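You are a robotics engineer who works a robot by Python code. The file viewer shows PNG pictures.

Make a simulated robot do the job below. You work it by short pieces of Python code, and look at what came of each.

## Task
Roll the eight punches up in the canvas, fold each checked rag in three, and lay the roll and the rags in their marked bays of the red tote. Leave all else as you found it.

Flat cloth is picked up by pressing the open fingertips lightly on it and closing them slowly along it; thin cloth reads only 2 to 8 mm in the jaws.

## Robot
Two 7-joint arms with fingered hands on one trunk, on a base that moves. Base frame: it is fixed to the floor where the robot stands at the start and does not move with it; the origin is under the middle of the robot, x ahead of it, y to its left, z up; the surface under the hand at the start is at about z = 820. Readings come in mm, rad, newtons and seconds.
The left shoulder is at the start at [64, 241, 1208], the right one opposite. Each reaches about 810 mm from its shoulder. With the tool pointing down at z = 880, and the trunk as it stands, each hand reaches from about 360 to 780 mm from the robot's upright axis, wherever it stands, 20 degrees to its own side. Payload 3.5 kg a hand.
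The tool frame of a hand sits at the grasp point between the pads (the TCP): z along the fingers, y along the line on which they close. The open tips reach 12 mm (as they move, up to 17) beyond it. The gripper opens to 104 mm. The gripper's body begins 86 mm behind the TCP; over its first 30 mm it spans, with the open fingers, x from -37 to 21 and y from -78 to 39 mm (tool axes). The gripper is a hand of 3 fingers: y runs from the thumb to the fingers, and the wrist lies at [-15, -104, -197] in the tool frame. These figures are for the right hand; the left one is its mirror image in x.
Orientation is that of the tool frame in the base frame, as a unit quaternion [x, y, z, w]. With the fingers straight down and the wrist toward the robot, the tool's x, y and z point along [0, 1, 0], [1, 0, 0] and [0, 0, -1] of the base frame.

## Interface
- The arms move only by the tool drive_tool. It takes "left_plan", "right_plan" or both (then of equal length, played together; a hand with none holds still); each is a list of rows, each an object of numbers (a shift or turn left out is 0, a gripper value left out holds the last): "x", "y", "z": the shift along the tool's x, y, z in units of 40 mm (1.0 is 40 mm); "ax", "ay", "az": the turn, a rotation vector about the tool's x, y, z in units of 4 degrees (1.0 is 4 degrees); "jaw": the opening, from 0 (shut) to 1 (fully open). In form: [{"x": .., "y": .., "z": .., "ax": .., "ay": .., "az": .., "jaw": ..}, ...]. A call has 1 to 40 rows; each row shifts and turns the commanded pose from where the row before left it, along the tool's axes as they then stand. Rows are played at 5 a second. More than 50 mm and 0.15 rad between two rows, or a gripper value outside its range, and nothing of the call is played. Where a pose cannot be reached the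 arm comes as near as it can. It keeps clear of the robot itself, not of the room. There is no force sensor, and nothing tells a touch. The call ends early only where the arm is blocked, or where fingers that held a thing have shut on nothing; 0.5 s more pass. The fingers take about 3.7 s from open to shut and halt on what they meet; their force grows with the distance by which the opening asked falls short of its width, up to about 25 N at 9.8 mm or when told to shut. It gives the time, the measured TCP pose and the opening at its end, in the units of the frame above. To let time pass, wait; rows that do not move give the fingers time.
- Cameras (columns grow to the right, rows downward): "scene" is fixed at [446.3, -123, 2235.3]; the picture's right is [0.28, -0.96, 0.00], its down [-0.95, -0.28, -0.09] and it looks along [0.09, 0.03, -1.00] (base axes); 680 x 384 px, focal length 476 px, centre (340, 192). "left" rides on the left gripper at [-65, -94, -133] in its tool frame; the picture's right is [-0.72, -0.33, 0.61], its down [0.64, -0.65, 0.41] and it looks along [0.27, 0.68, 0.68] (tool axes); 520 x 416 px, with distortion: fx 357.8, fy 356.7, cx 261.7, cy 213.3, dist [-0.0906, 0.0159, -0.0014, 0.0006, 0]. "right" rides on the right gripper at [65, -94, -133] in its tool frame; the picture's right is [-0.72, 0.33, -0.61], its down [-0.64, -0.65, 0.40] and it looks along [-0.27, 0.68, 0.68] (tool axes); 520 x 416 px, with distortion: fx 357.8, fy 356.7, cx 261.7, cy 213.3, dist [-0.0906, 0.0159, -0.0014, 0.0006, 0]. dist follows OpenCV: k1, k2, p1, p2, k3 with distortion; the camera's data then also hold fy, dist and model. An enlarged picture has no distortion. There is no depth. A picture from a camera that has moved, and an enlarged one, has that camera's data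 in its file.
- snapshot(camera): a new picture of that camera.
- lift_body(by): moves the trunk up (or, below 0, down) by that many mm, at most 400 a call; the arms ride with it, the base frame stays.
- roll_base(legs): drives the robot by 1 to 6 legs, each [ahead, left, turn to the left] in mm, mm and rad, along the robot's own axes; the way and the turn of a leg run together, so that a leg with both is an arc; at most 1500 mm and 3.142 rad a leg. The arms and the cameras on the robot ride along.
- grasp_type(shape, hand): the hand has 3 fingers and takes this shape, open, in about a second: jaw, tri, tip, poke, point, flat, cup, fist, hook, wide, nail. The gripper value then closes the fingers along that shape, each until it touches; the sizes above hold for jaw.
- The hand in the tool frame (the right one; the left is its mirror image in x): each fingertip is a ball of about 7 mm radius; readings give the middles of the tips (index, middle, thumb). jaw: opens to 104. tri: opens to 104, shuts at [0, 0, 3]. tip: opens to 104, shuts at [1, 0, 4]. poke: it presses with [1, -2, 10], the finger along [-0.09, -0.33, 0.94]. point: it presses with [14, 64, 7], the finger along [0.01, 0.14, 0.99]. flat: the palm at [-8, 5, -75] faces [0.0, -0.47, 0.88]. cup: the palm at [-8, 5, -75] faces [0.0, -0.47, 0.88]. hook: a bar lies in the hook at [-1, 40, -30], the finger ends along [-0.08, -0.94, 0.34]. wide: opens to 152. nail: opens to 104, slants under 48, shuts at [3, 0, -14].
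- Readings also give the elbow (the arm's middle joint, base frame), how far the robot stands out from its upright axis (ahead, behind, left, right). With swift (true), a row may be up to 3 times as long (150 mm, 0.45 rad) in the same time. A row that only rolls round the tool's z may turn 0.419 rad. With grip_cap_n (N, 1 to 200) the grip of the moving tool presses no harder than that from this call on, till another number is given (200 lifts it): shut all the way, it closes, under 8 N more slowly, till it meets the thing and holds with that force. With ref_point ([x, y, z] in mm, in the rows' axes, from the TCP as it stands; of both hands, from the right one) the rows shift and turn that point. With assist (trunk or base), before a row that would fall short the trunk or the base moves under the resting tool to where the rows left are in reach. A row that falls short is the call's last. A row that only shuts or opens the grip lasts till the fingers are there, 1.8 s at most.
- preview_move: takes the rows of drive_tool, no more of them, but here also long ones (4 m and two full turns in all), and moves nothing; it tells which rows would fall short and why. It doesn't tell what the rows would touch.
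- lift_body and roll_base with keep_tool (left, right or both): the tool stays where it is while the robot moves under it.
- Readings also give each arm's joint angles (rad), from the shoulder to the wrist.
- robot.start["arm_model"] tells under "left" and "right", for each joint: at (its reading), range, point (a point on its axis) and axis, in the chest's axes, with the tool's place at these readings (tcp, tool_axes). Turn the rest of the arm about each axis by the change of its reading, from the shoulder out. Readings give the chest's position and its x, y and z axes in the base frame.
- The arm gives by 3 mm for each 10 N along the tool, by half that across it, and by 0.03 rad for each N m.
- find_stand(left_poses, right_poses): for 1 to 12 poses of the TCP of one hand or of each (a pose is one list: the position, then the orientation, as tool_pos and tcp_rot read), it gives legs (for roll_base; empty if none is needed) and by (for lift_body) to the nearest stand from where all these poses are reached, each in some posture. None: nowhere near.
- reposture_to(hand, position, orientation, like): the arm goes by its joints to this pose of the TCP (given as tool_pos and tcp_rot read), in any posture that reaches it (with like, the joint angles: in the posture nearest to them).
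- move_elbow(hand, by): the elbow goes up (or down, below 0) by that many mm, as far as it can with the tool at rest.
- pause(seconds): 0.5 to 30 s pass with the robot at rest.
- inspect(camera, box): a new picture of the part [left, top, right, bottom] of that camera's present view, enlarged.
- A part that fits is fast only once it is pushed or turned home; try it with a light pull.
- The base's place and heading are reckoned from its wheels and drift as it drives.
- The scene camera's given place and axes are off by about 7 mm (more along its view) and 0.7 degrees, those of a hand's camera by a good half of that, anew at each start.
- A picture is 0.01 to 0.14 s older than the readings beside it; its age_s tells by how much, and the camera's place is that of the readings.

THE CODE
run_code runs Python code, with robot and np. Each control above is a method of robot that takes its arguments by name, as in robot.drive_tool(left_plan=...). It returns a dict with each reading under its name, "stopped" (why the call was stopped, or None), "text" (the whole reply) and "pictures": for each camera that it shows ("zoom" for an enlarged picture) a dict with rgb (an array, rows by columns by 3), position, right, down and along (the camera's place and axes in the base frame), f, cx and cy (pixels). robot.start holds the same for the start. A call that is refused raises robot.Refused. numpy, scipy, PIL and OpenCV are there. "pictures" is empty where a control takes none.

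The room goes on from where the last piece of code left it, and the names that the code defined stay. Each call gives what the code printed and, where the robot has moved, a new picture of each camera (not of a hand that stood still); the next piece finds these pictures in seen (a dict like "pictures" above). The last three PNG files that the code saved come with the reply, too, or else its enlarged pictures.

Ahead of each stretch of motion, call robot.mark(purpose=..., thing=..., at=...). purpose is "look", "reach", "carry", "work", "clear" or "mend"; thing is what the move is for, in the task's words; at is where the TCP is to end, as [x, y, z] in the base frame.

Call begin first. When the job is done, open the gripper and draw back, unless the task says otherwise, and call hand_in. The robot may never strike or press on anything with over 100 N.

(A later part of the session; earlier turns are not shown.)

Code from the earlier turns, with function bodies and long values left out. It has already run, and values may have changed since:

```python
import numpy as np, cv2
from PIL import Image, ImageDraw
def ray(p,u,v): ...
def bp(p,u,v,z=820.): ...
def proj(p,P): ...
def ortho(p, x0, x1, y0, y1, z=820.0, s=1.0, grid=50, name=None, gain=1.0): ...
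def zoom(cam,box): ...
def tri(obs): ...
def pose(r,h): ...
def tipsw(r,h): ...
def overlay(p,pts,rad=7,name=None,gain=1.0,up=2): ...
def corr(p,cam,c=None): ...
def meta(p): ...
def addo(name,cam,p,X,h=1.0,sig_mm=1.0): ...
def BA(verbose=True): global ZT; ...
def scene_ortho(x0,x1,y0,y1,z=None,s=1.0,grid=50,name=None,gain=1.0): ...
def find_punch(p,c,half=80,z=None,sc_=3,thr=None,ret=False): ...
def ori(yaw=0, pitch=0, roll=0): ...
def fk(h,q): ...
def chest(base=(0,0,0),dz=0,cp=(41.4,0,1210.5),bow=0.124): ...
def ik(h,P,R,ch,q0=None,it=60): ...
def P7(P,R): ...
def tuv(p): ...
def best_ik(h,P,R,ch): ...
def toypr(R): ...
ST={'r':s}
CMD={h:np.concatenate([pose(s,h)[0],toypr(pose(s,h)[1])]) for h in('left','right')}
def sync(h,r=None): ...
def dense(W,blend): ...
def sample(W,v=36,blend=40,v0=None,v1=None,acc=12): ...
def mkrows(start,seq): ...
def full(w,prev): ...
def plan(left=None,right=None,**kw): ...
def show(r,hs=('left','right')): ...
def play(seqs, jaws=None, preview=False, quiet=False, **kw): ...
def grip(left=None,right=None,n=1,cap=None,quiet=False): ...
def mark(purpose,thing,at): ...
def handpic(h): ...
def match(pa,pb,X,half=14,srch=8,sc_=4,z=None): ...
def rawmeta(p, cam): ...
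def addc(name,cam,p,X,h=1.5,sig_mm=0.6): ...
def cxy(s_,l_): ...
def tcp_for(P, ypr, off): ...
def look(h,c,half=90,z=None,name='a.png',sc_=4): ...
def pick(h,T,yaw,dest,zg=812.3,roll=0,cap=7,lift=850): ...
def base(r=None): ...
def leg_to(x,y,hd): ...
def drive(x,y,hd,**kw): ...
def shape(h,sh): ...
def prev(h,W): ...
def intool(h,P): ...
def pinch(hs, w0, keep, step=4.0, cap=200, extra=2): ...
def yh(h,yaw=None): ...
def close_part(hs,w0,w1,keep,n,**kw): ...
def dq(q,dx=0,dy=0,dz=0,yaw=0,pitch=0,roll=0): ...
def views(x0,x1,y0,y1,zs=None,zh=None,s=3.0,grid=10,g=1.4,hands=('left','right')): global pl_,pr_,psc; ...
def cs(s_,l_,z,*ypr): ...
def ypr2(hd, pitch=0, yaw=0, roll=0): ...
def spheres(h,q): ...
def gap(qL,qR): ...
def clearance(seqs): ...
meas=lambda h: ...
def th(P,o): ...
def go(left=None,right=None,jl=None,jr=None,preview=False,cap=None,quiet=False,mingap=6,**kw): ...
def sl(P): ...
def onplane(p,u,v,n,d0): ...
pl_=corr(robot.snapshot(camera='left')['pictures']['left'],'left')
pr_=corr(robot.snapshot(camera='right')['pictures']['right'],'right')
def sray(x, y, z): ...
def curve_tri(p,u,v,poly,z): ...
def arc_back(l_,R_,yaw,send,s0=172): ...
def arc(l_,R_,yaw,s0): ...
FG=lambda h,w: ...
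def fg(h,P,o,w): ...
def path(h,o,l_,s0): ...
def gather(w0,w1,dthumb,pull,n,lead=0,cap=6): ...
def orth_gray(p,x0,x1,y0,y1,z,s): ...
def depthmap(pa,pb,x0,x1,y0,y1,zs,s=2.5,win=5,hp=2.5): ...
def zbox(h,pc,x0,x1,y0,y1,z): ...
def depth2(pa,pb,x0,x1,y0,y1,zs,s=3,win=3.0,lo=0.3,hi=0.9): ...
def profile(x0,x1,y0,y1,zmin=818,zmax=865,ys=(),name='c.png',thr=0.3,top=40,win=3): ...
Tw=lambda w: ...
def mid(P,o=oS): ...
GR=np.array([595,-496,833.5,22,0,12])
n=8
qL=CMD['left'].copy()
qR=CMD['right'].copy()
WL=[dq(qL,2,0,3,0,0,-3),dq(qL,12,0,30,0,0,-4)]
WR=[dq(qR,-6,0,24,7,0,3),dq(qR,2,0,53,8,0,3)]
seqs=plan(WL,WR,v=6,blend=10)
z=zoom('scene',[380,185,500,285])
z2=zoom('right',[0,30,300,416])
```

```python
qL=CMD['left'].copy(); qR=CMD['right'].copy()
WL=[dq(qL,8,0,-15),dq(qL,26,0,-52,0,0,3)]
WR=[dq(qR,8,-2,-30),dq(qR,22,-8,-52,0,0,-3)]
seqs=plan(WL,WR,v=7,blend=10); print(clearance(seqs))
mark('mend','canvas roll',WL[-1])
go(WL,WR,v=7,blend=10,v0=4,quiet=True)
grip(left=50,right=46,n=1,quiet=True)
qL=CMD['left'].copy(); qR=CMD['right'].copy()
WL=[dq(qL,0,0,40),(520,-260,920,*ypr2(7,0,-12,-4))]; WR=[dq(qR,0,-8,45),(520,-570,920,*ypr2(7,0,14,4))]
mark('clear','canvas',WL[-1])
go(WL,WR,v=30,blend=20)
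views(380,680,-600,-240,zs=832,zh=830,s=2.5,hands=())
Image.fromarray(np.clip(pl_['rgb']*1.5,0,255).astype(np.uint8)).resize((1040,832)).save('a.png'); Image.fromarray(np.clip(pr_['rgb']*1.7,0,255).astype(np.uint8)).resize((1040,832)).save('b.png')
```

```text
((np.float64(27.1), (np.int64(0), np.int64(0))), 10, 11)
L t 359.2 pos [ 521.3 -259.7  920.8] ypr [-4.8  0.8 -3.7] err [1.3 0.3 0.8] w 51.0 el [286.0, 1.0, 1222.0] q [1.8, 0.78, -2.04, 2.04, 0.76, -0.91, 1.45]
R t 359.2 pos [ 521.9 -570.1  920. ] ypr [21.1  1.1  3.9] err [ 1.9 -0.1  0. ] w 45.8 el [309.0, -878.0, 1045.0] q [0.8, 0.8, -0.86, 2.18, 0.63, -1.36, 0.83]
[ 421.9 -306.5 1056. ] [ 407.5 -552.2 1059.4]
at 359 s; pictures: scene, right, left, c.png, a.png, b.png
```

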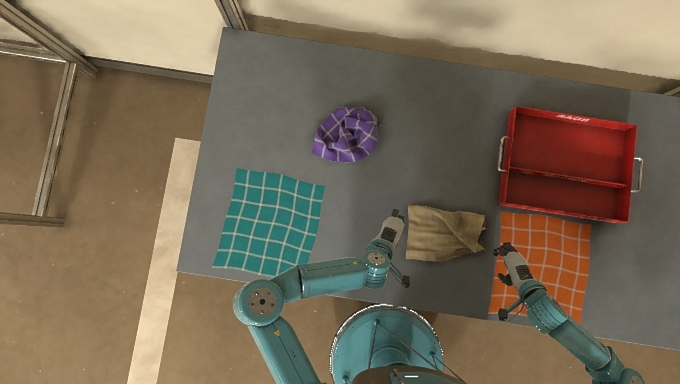

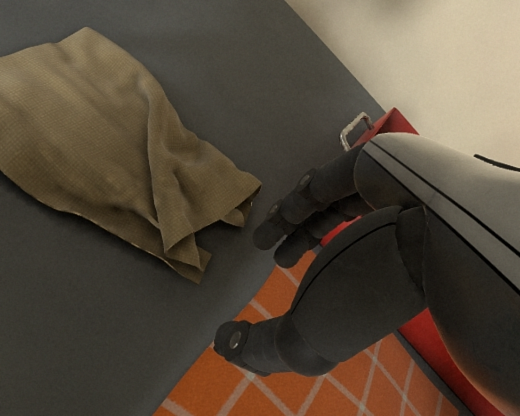

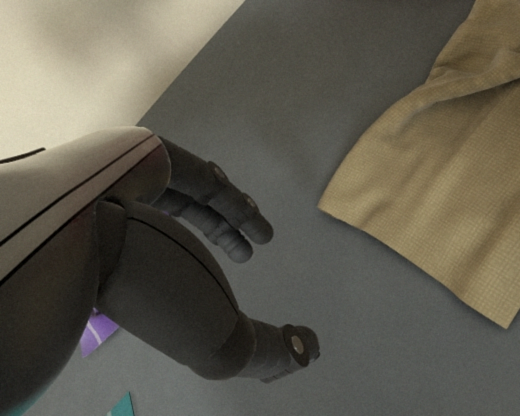

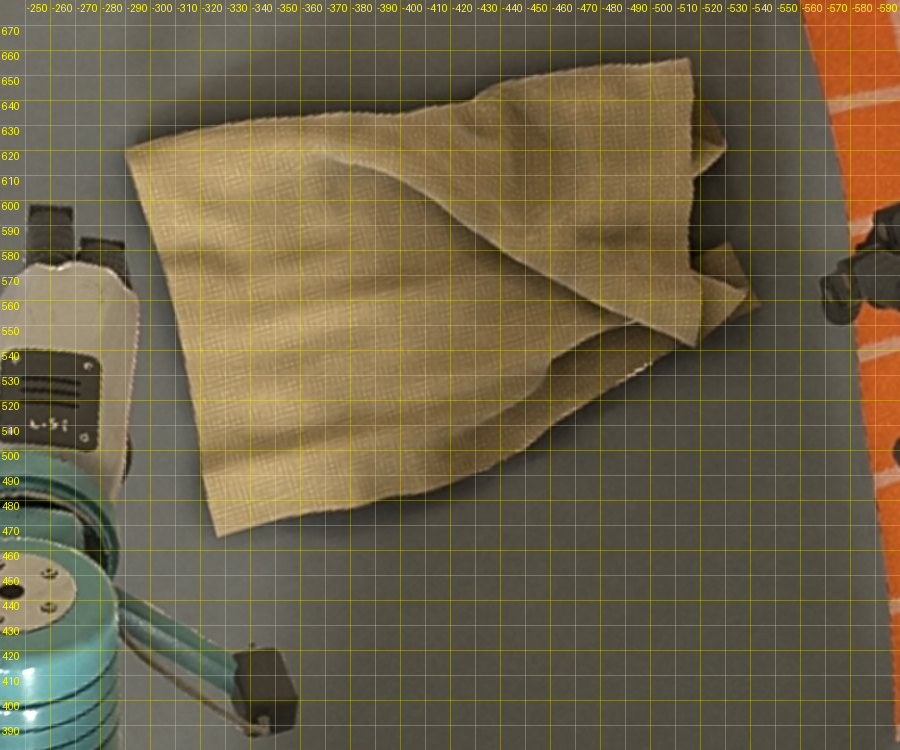

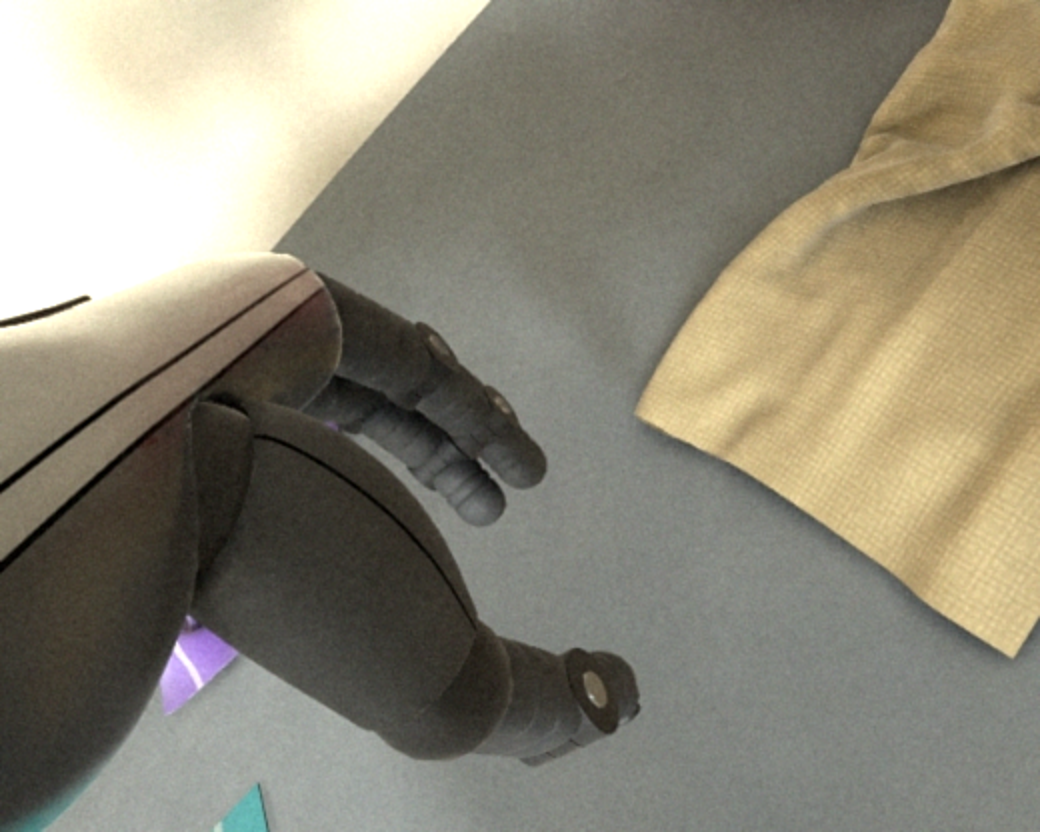

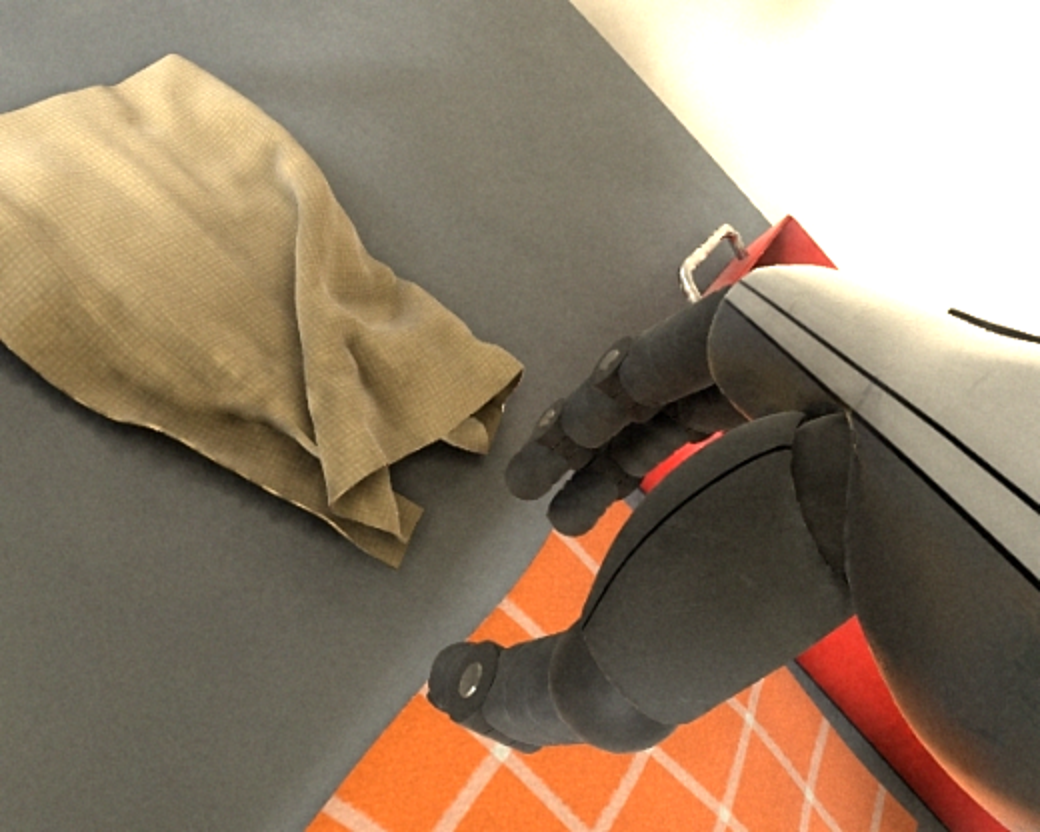

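```python
x0,x1,y0,y1=460,660,-520,-310
za=zbox('left',pl_,x0,x1,y0,y1,835); zb=zbox('right',pr_,x0,x1,y0,y1,835)
Z,Cf=depth2(za,zb,x0,x1,y0,y1,np.arange(818,862,0.5),win=3.0,lo=0.5,hi=1.6)
im=cv2.applyColorMap(np.clip((Z-820)/36*255,0,255).astype(np.uint8),cv2.COLORMAP_JET)[:,:,::-1].copy(); im[Cf<0.35]=0
Image.fromarray(im).resize((int(im.shape[1]*1.5),int(im.shape[0]*1.5))).save('c.png')
for y in (-335,-355,-375,-395,-415,-435):
    j=int((y1-y)*3); print(y,' '.join(f"{x}:{Z[int((x1-x)*3),j]-820.4:.0f}" for x in range(x0+10,x1-2,8) if Cf[int((x1-x)*3),j]>0.35))
ortho(za,x0,x1,y0,y1+30,z=832,s=4,grid=20,name='a.png',gain=1.6); ortho(zb,x0,x1,y0-30,y1,z=832,s=4,grid=20,name='b.png',gain=1.7);
```

```text
-335 534:10 566:12 574:11 582:10 590:14 598:7 606:-2 614:11 622:20 630:19
-355 518:8 534:4 542:15 550:18 566:17 574:16 582:13 590:6 598:14 606:7 614:26 622:25 630:25
-375 502:22 510:17 518:17 526:18 534:18 542:18 550:27 558:19 566:14 574:18 582:28 590:8 598:8 606:8 614:38 622:33 630:31 638:32
-395 510:18 518:18 526:18 534:19 542:20 550:11 558:22 566:20 574:22 590:31 598:33 614:16 622:31 630:25 638:20 646:5 654:7
-415 526:13 534:30 542:31 550:-2 558:12 574:18 590:6 598:26 630:19 638:15 646:10
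-435 550:11 558:34 566:7 582:23 590:31 606:7 622:20 638:15
at 359 s; pictures: c.png, a.png, b.png
```

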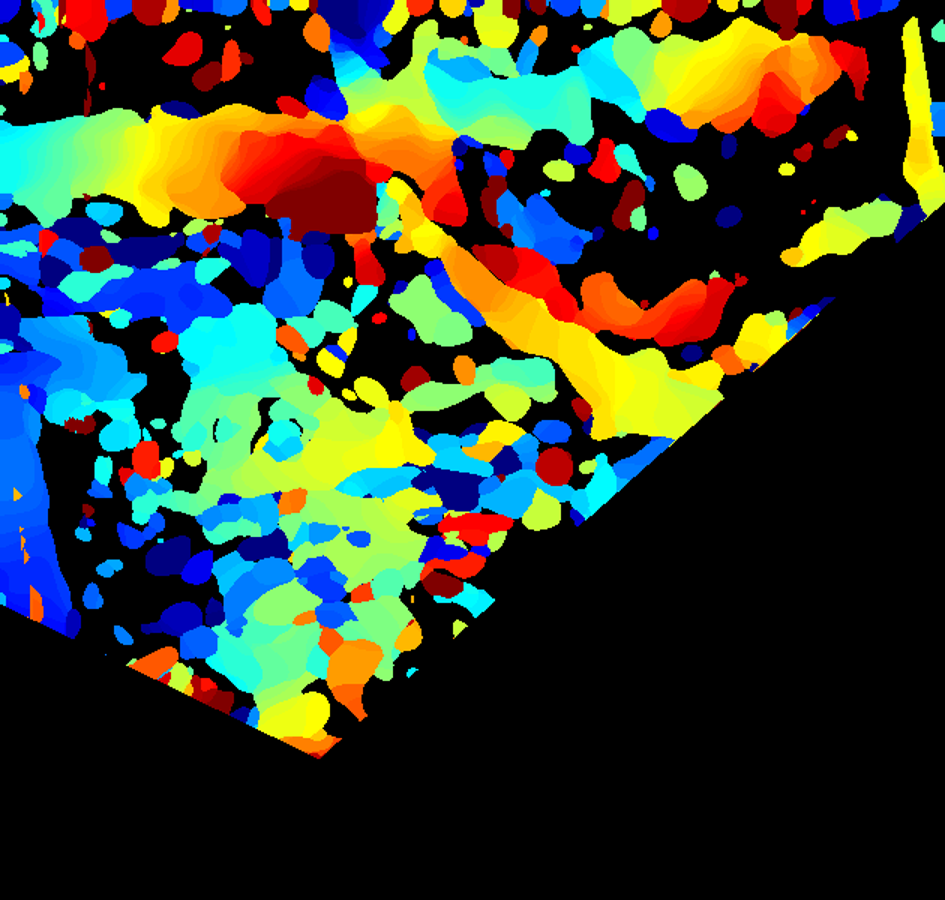

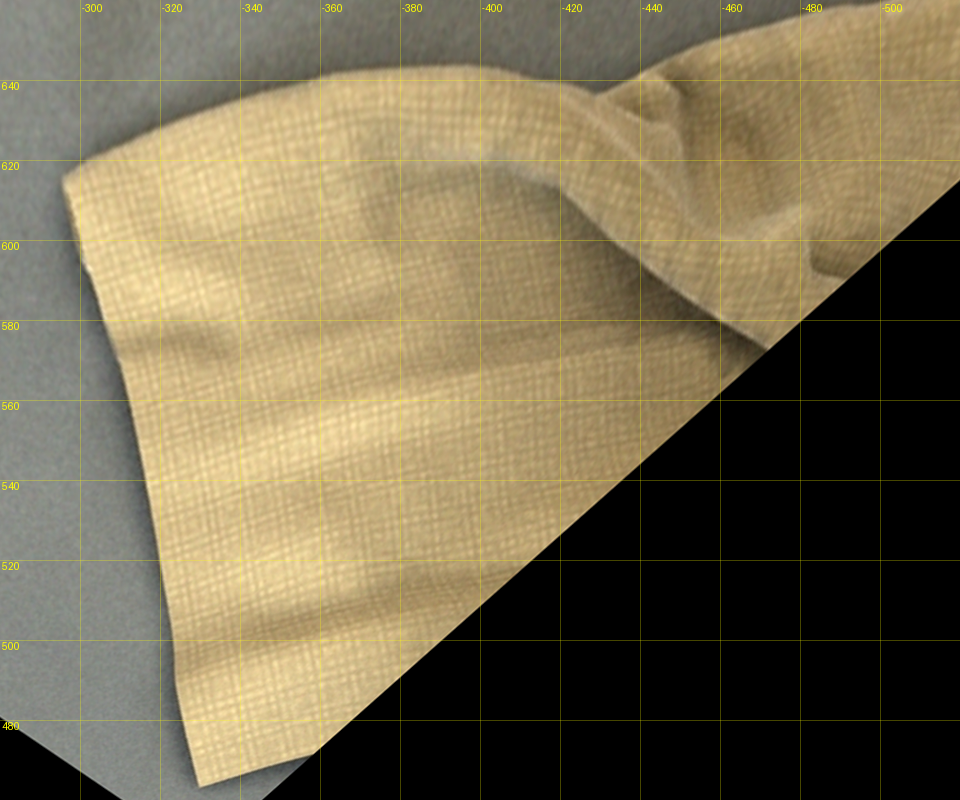

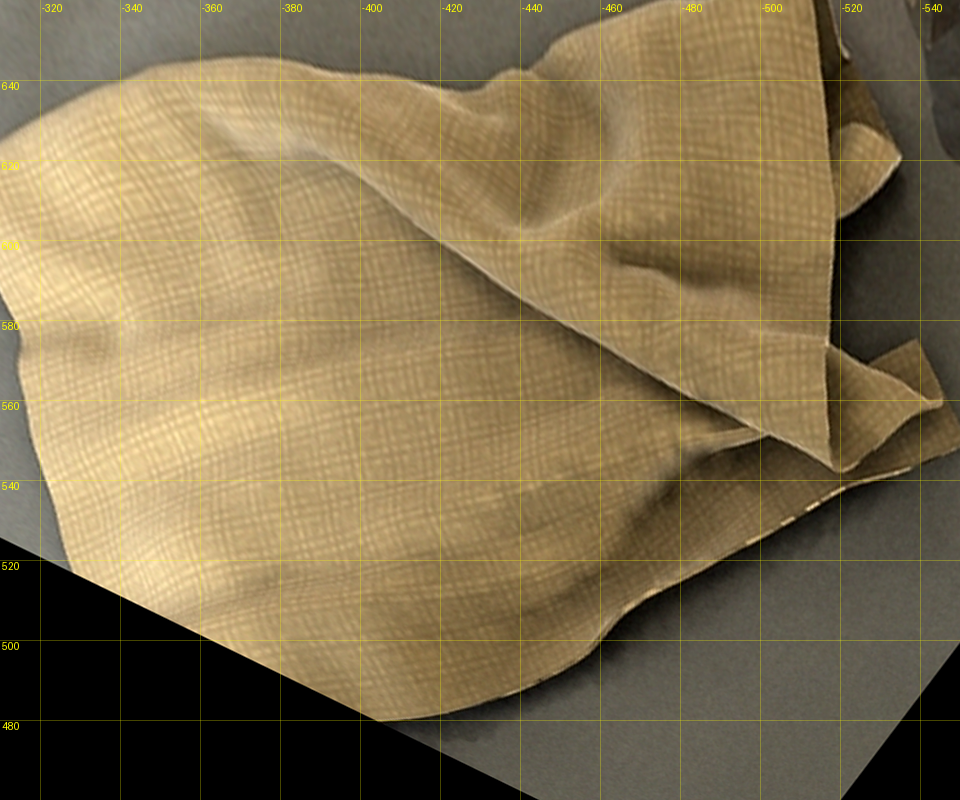

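```python
def pinch_cloth(hs,w0,keep,press_z=None,wmid=12,n=6,cap=16):
    close_part(hs,w0,wmid,keep,n,quiet=True,grip_cap_n=cap)
    play({h:np.array([dq(CMD[h],0,0,1.5)]*3) for h in hs},{h:{0:0} for h in hs},grip_cap_n=cap)
    for h in hs: print(ST['r'][h+'_fingertips'])
G=np.array([480,-349,829.3,11,0,0])
mark('mend','canvas',G)
go([(478,-335,870,8,0,-1),dq(G,0,0,10),G],None,jl=28,v=22,blend=12,v1=3)
pinch_cloth(['left'],28,{'left':-1},n=5)
qL=CMD['left'].copy()
go([dq(qL,4,0,22),dq(qL,30,4,62)],None,v=12,blend=12)
views(420,700,-600,-240,zs=832,zh=830,s=2.5,hands=())
Image.fromarray(np.clip(pl_['rgb']*1.5,0,255).astype(np.uint8)).resize((1040,832)).save('a.png'); Image.fromarray(np.clip(pr_['rgb']*1.7,0,255).astype(np.uint8)).resize((1040,832)).save('b.png')
```

```text
L t 361.2 pos [ 481.4 -348.9  833.4] ypr [10.7  0.2 -0.1] err [1.4 0.1 4.1] w 28.0 el [350.0, -101.0, 1149.0] q [1.53, 0.37, -2.03, 1.95, 0.56, -1.36, 1.97]
[[-4.6, 11.1, 2.7], [11.5, 9.0, 2.4], [-1.7, -5.6, 0.1]]
L t 363.7 pos [ 473.3 -350.8  832.9] ypr [10.7 -0.  -0.2] err [ 1.2 -0.3  2.1] w 8.8 el [350.0, -101.0, 1147.0] q [1.52, 0.37, -2.02, 1.97, 0.56, -1.38, 1.98]
[[-4.6, 9.7, 2.6], [10.9, 6.1, 1.1], [-1.7, -5.6, 0.1]]
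L t 365.6 pos [ 503.  -346.   893.8] ypr [10.7 -0.2  0. ] err [0.9 0.5 1. ] w 4.0 el [351.0, -91.0, 1187.0] q [1.65, 0.4, -1.93, 1.98, 0.72, -1.37, 1.86]
[ 423.7 -426.3 1026.7] [ 407.5 -552.3 1059.7]
at 366 s; pictures: scene, left, c.png, a.png, b.png
```

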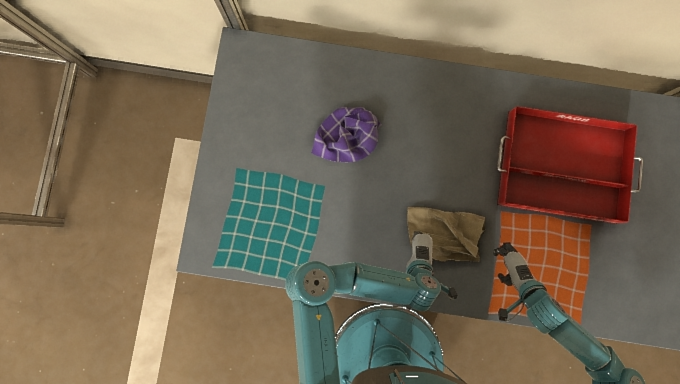

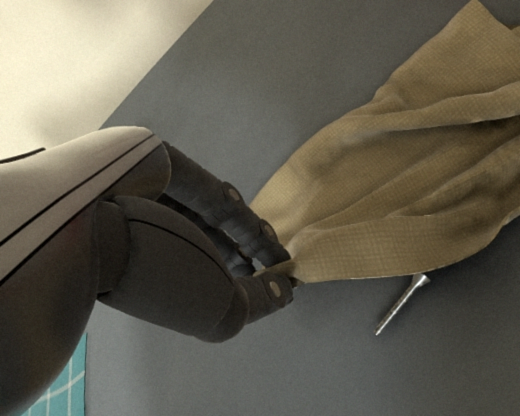

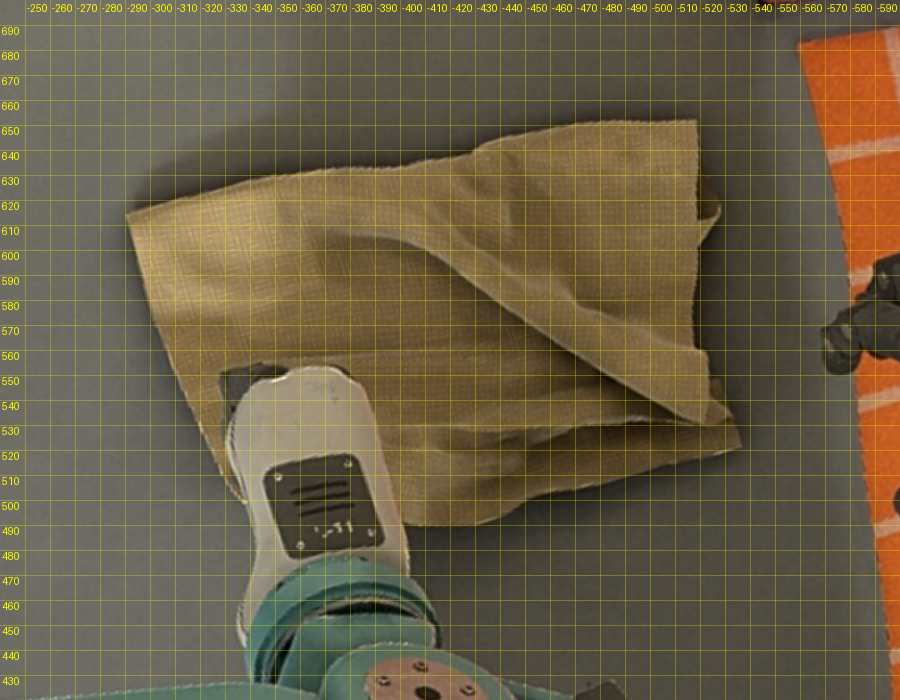

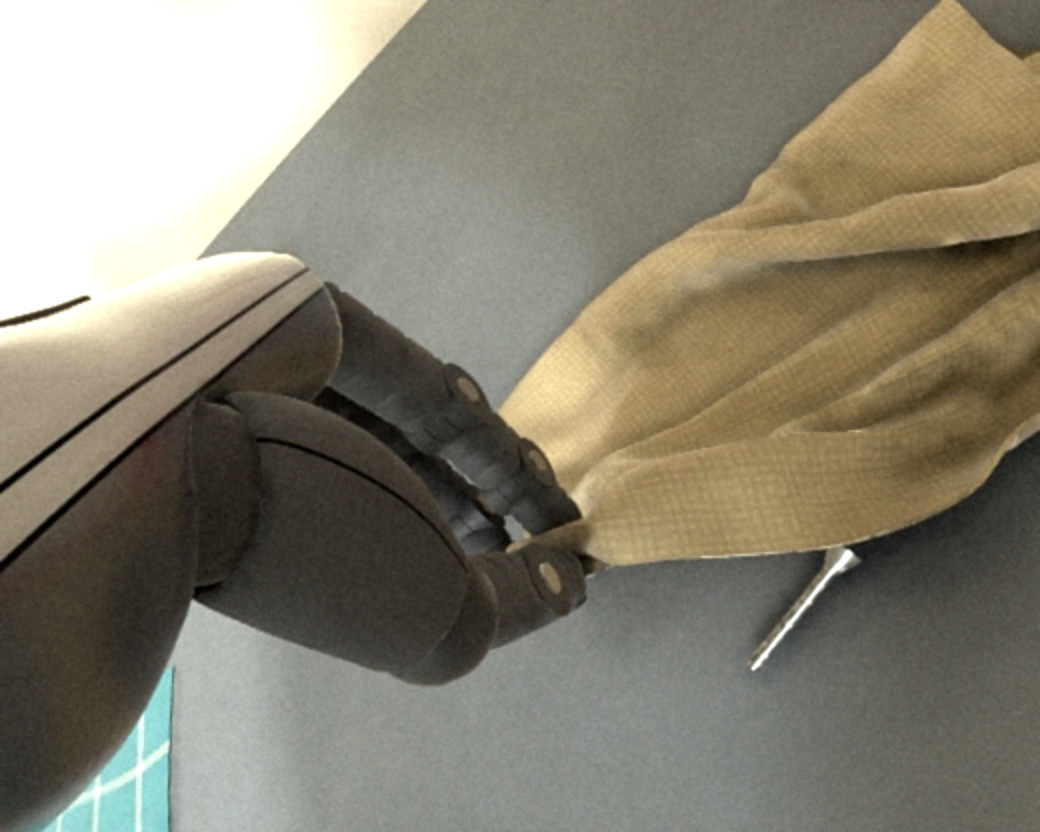

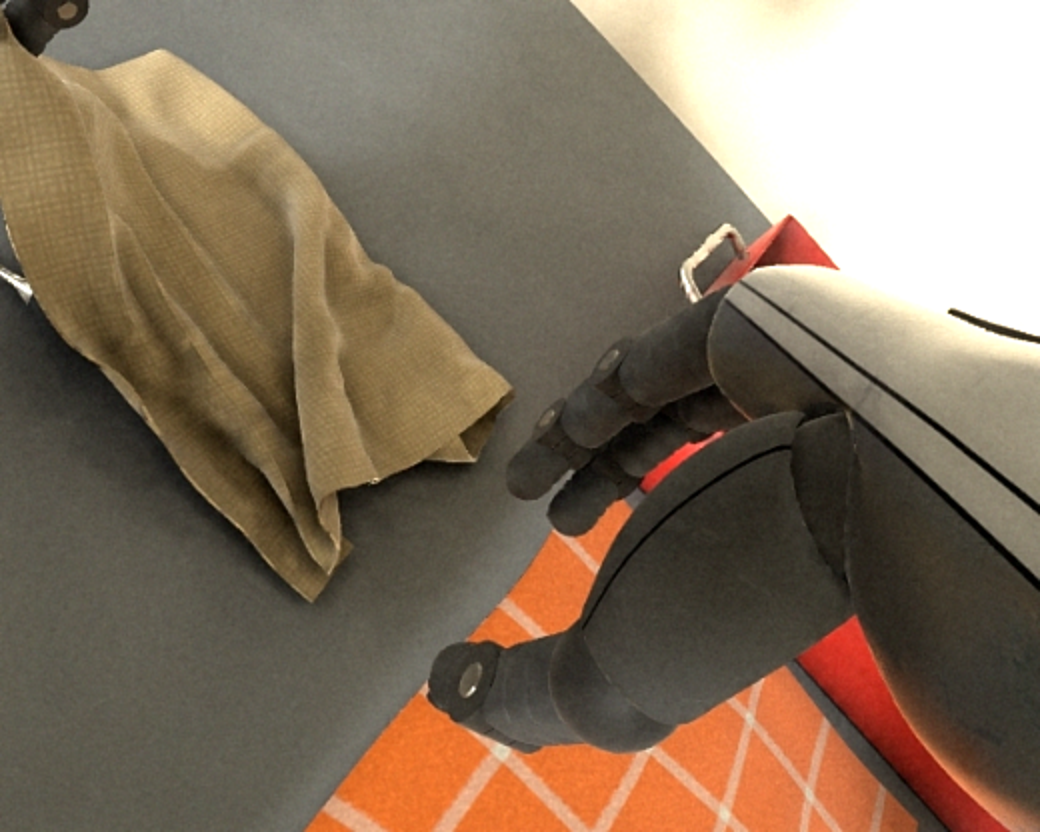

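```python
qL=CMD['left'].copy()
go([(550,-338,935,11,2,-3),(620,-325,955,11,6,-6),(680,-312,930,11,8,-6)],None,v=16,blend=25)
views(420,760,-600,-220,zs=828,zh=830,s=2.3,hands=())
Image.fromarray(np.clip(pl_['rgb']*1.5,0,255).astype(np.uint8)).resize((1040,832)).save('a.png'); Image.fromarray(np.clip(pr_['rgb']*1.7,0,255).astype(np.uint8)).resize((1040,832)).save('b.png')
```

```text
L t 368.9 pos [ 681.  -311.7  930.5] ypr [10.9  7.9 -5.8] err [1.  0.3 0.5] w 2.4 el [359.0, -111.0, 1191.0] q [1.66, 0.34, -1.86, 1.35, 0.78, -0.94, 1.51]
[ 581.2 -382.2 1054.6] [ 407.4 -552.2 1059.7]
at 369 s; pictures: scene, left, c.png, a.png, b.png
```

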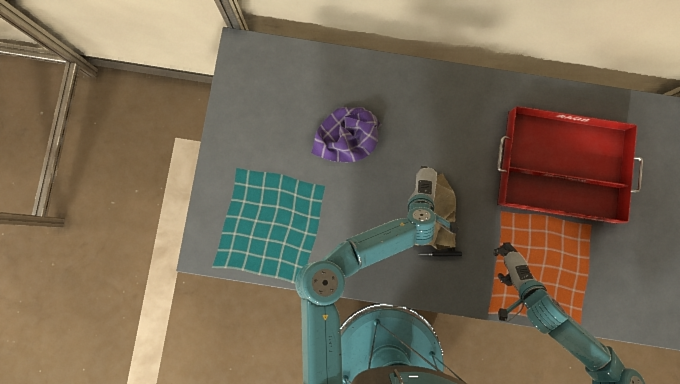

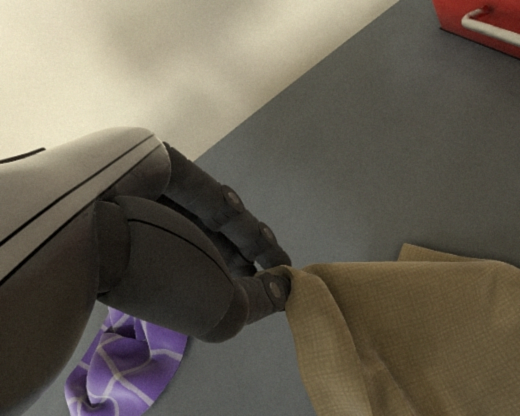

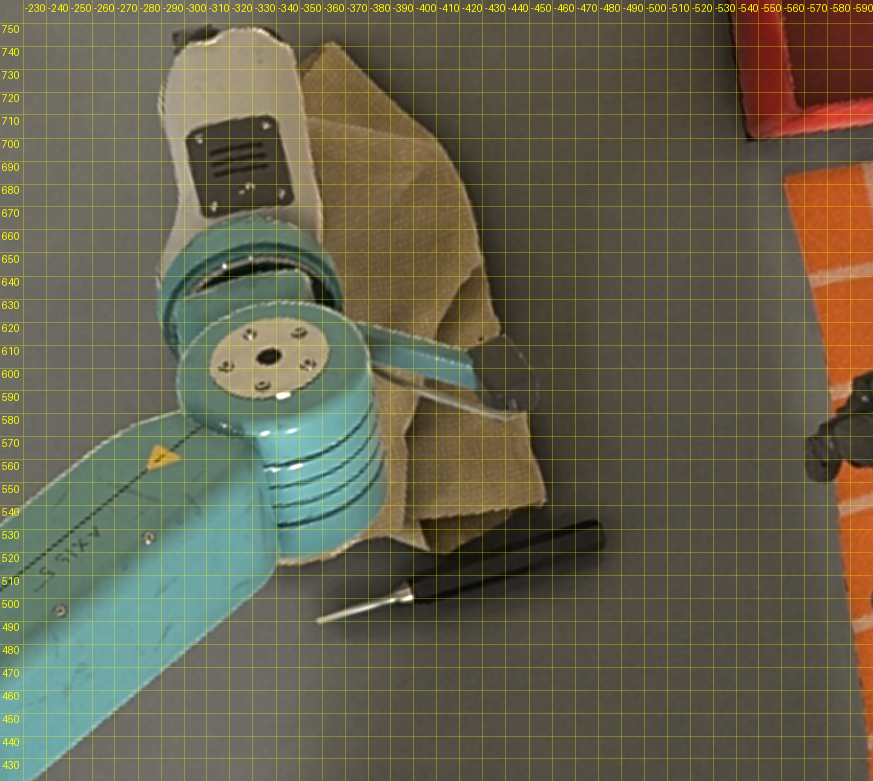

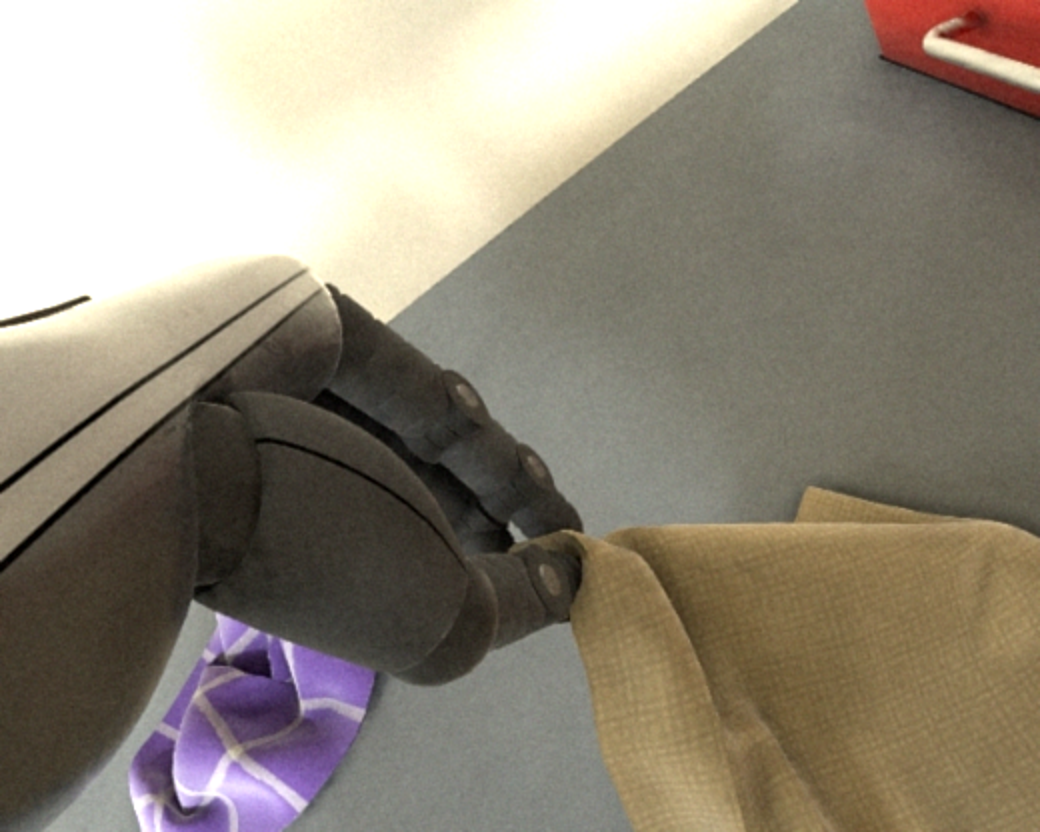

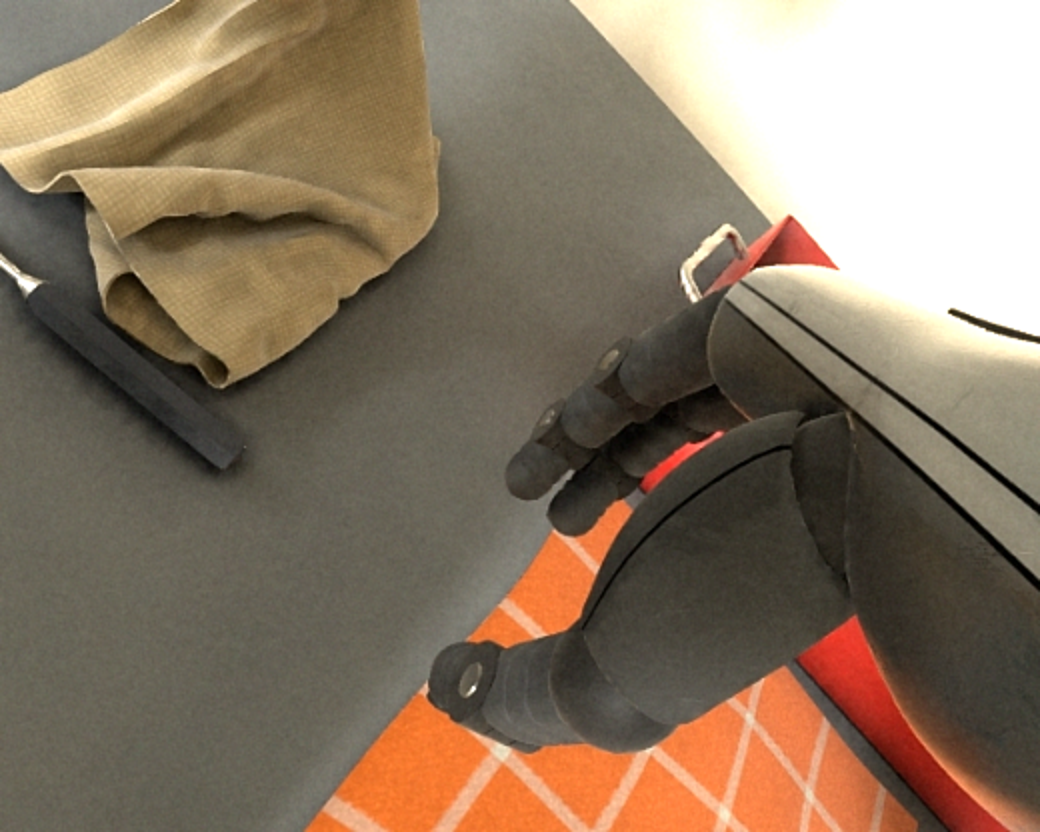

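```python
z2=zoom('right',[0,0,250,200]); Image.fromarray(np.clip(z2['rgb']*1.8,0,255).astype(np.uint8)).resize((1040,834),Image.LANCZOS).save('b.png')
scene_ortho(480,760,-500,-220,z=828,s=3.2,grid=20,name='c.png',gain=1.6);
for uv in ((60,118),(37,86),(52,152),(112,193),(219,107),(219,70),(195,131)):
    print(uv,[np.round(bp(pr_,*uv,z_),0) for z_ in (822,840,860)])
```

```text
(60, 118) [array([ 543., -383.,  822.]), array([ 533., -396.,  840.]), array([ 521., -410.,  860.])]
(37, 86) [array([ 542., -349.,  822.]), array([ 532., -364.,  840.]), array([ 521., -382.,  860.])]
(52, 152) [array([ 521., -410.,  822.]), array([ 513., -421.,  840.]), array([ 503., -433.,  860.])]
(112, 193) [array([ 542., -458.,  822.]), array([ 532., -465.,  840.]), array([ 521., -473.,  860.])]
(219, 107) [array([ 709., -411.,  822.]), array([ 686., -421.,  840.]), array([ 661., -433.,  860.])]
(219, 70) [array([ 753., -362.,  822.]), array([ 727., -376.,  840.]), array([ 698., -392.,  860.])]
(195, 131) [array([ 656., -430.,  822.]), array([ 637., -439.,  840.]), array([ 616., -449.,  860.])]
at 369 s; pictures: b.png, c.png
```

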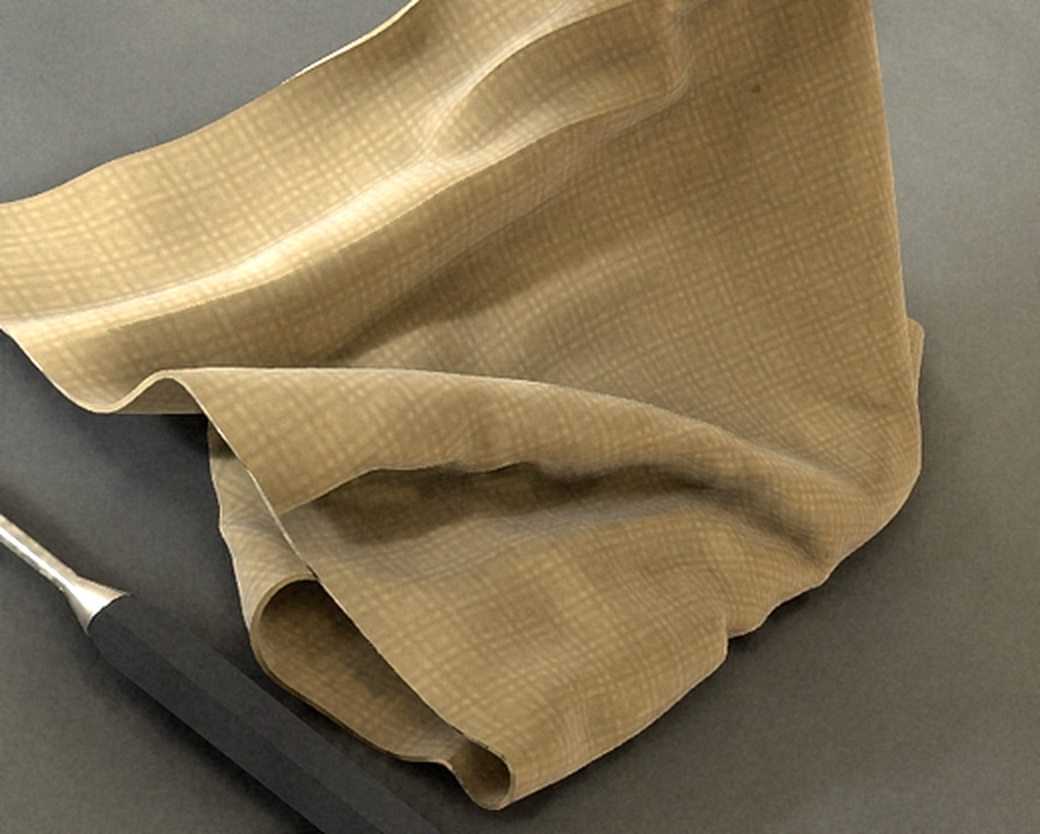

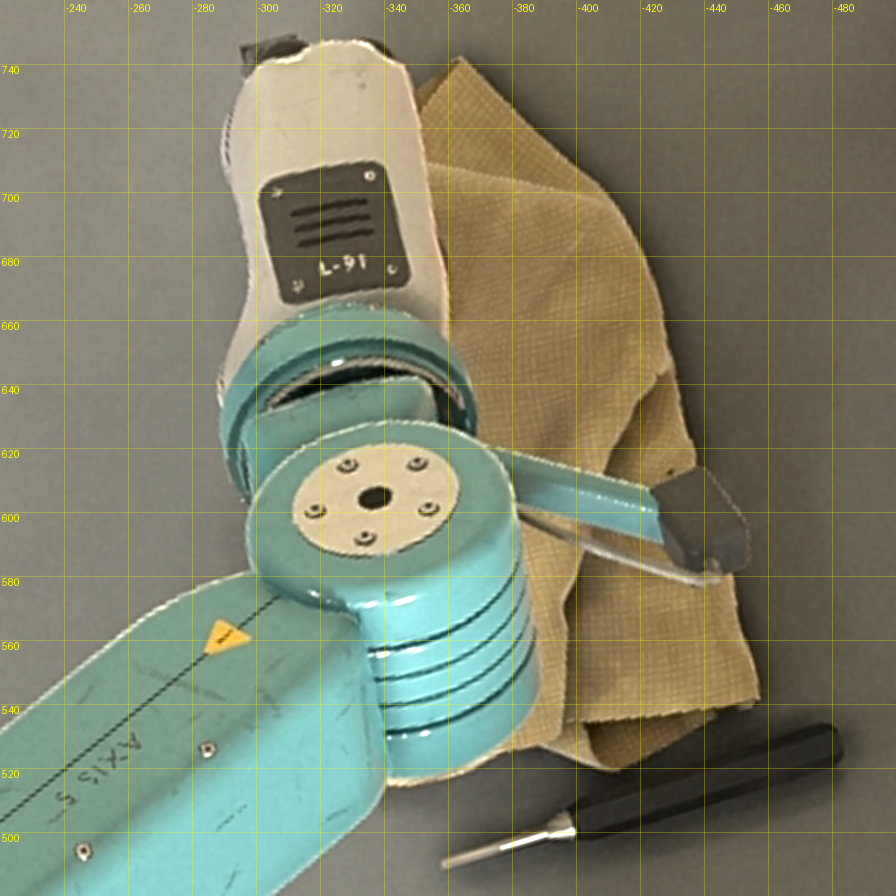

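```python
mark('mend','canvas',(712,-258,842))
go([(695,-285,890,0,4,-4),(712,-258,842,-25,0,-2)],None,v=16,blend=20,quiet=True)
grip(left=30,n=1,quiet=True)
qL=CMD['left'].copy()
go([dq(qL,0,3,35),(640,-290,915,-60,0,-2)],None,jl={2:104},v=28,blend=20)
views(460,800,-540,-160,zs=830,zh=832,s=2.3,hands=())
Image.fromarray(np.clip(pl_['rgb']*1.5,0,255).astype(np.uint8)).resize((1040,832)).save('a.png'); Image.fromarray(np.clip(pr_['rgb']*1.7,0,255).astype(np.uint8)).resize((1040,832)).save('b.png')
```

```text
L t 375.6 pos [ 641.3 -289.9  915.8] ypr [-60.    0.1  -2.2] err [1.3 0.1 0.8] w 97.2 el [347.0, -95.0, 1152.0] q [1.49, 0.4, -1.51, 0.96, 1.89, -0.95, -0.77]
[ 544.2 -237.6 1050.3] [ 407.4 -552.2 1059.7]
at 376 s; pictures: scene, left, c.png, a.png, b.png
```

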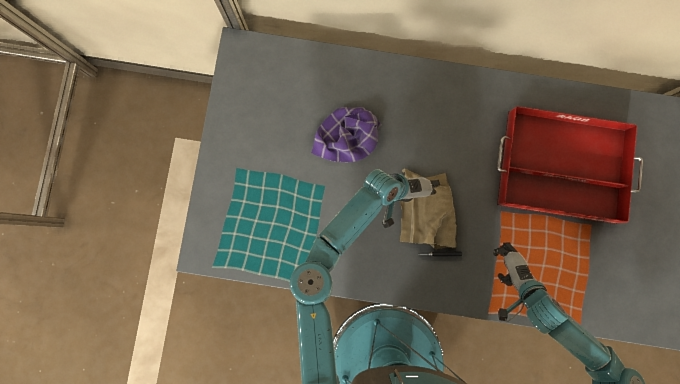

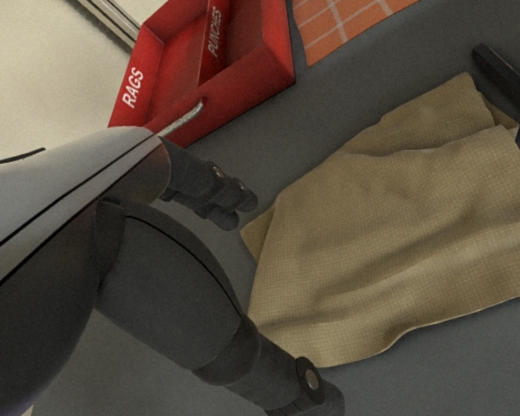

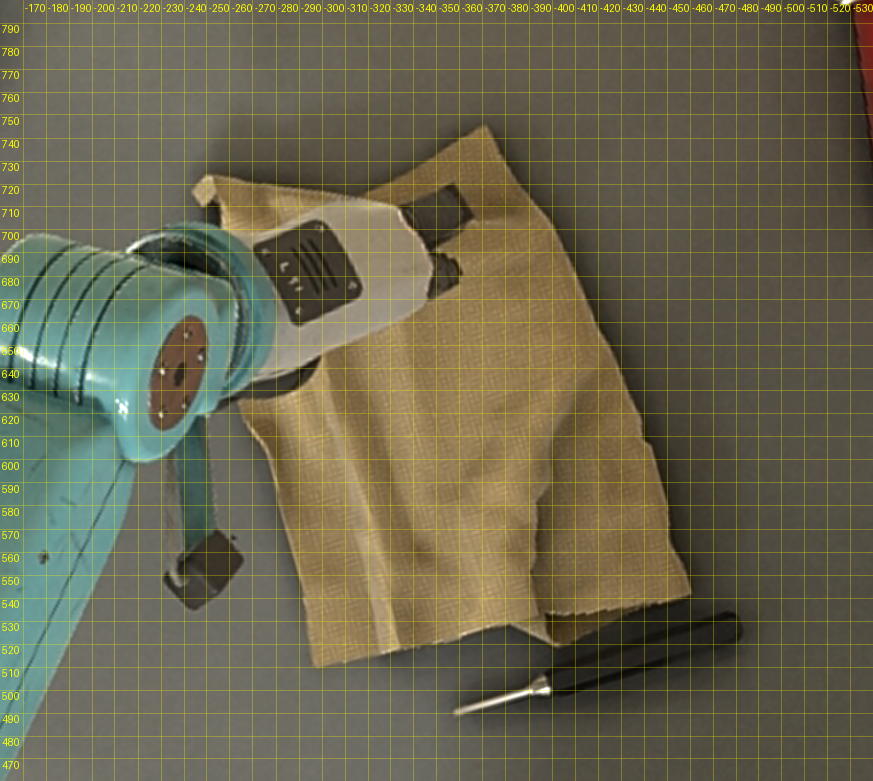

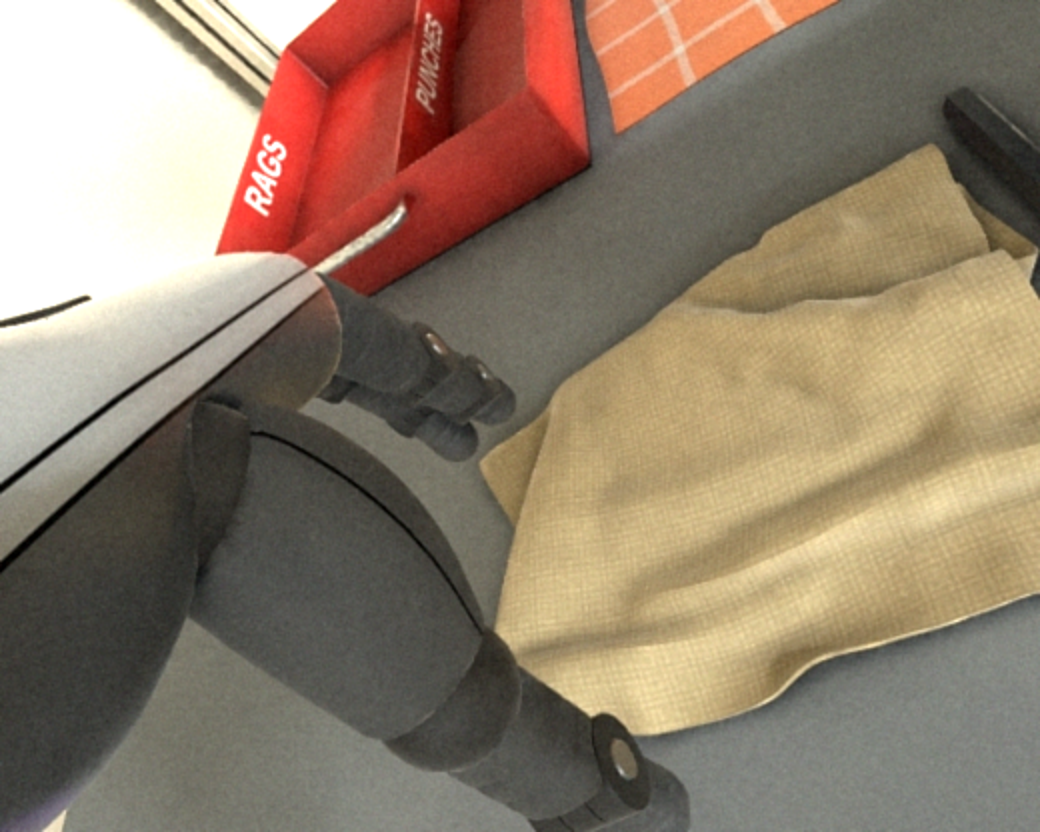

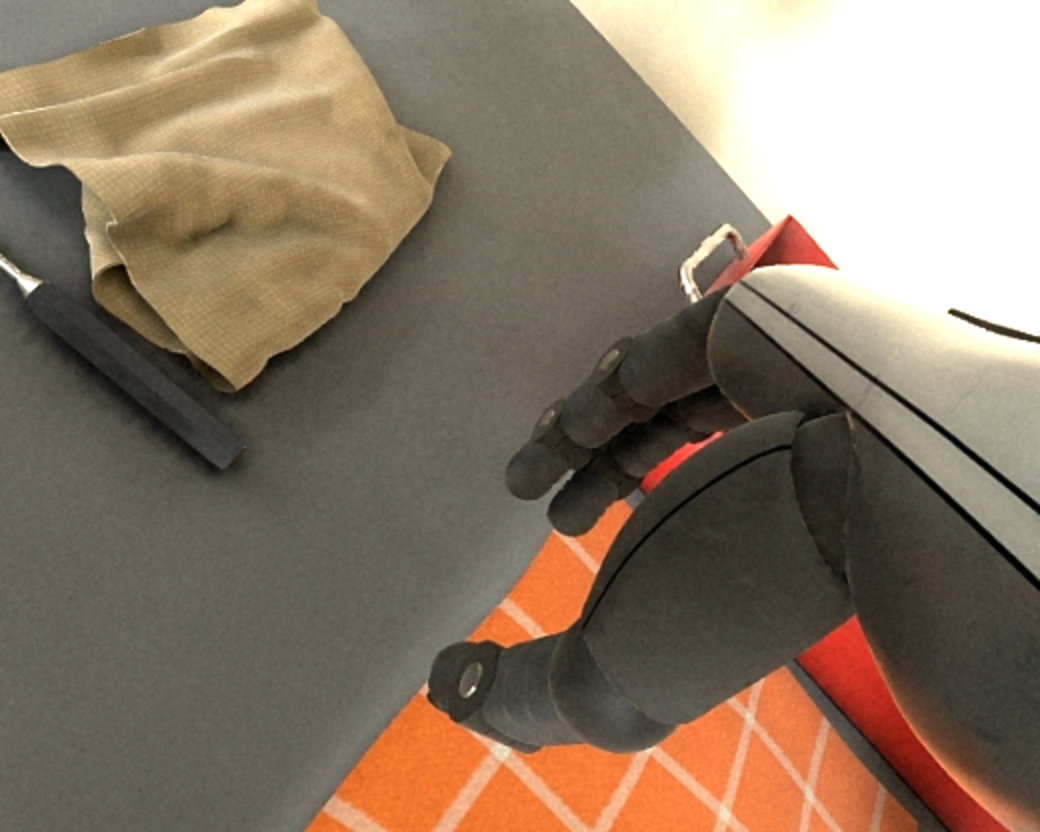

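```python
import inspect as _insp
views(420,820,-560,-160,s=2.4,grid=20)
print(CMD, base())
```

```text
[ 544.2 -237.7 1050.2] [ 407.4 -552.2 1059.7]
{'left': array([ 640., -290.,  915.,  -60.,    0.,   -2.]), 'right': array([ 520. , -570. ,  920. ,   21. ,    1. ,    3.9])} [  39.  -466.6    6.5]
at 378 s; pictures: c.png, a.png, b.png
```

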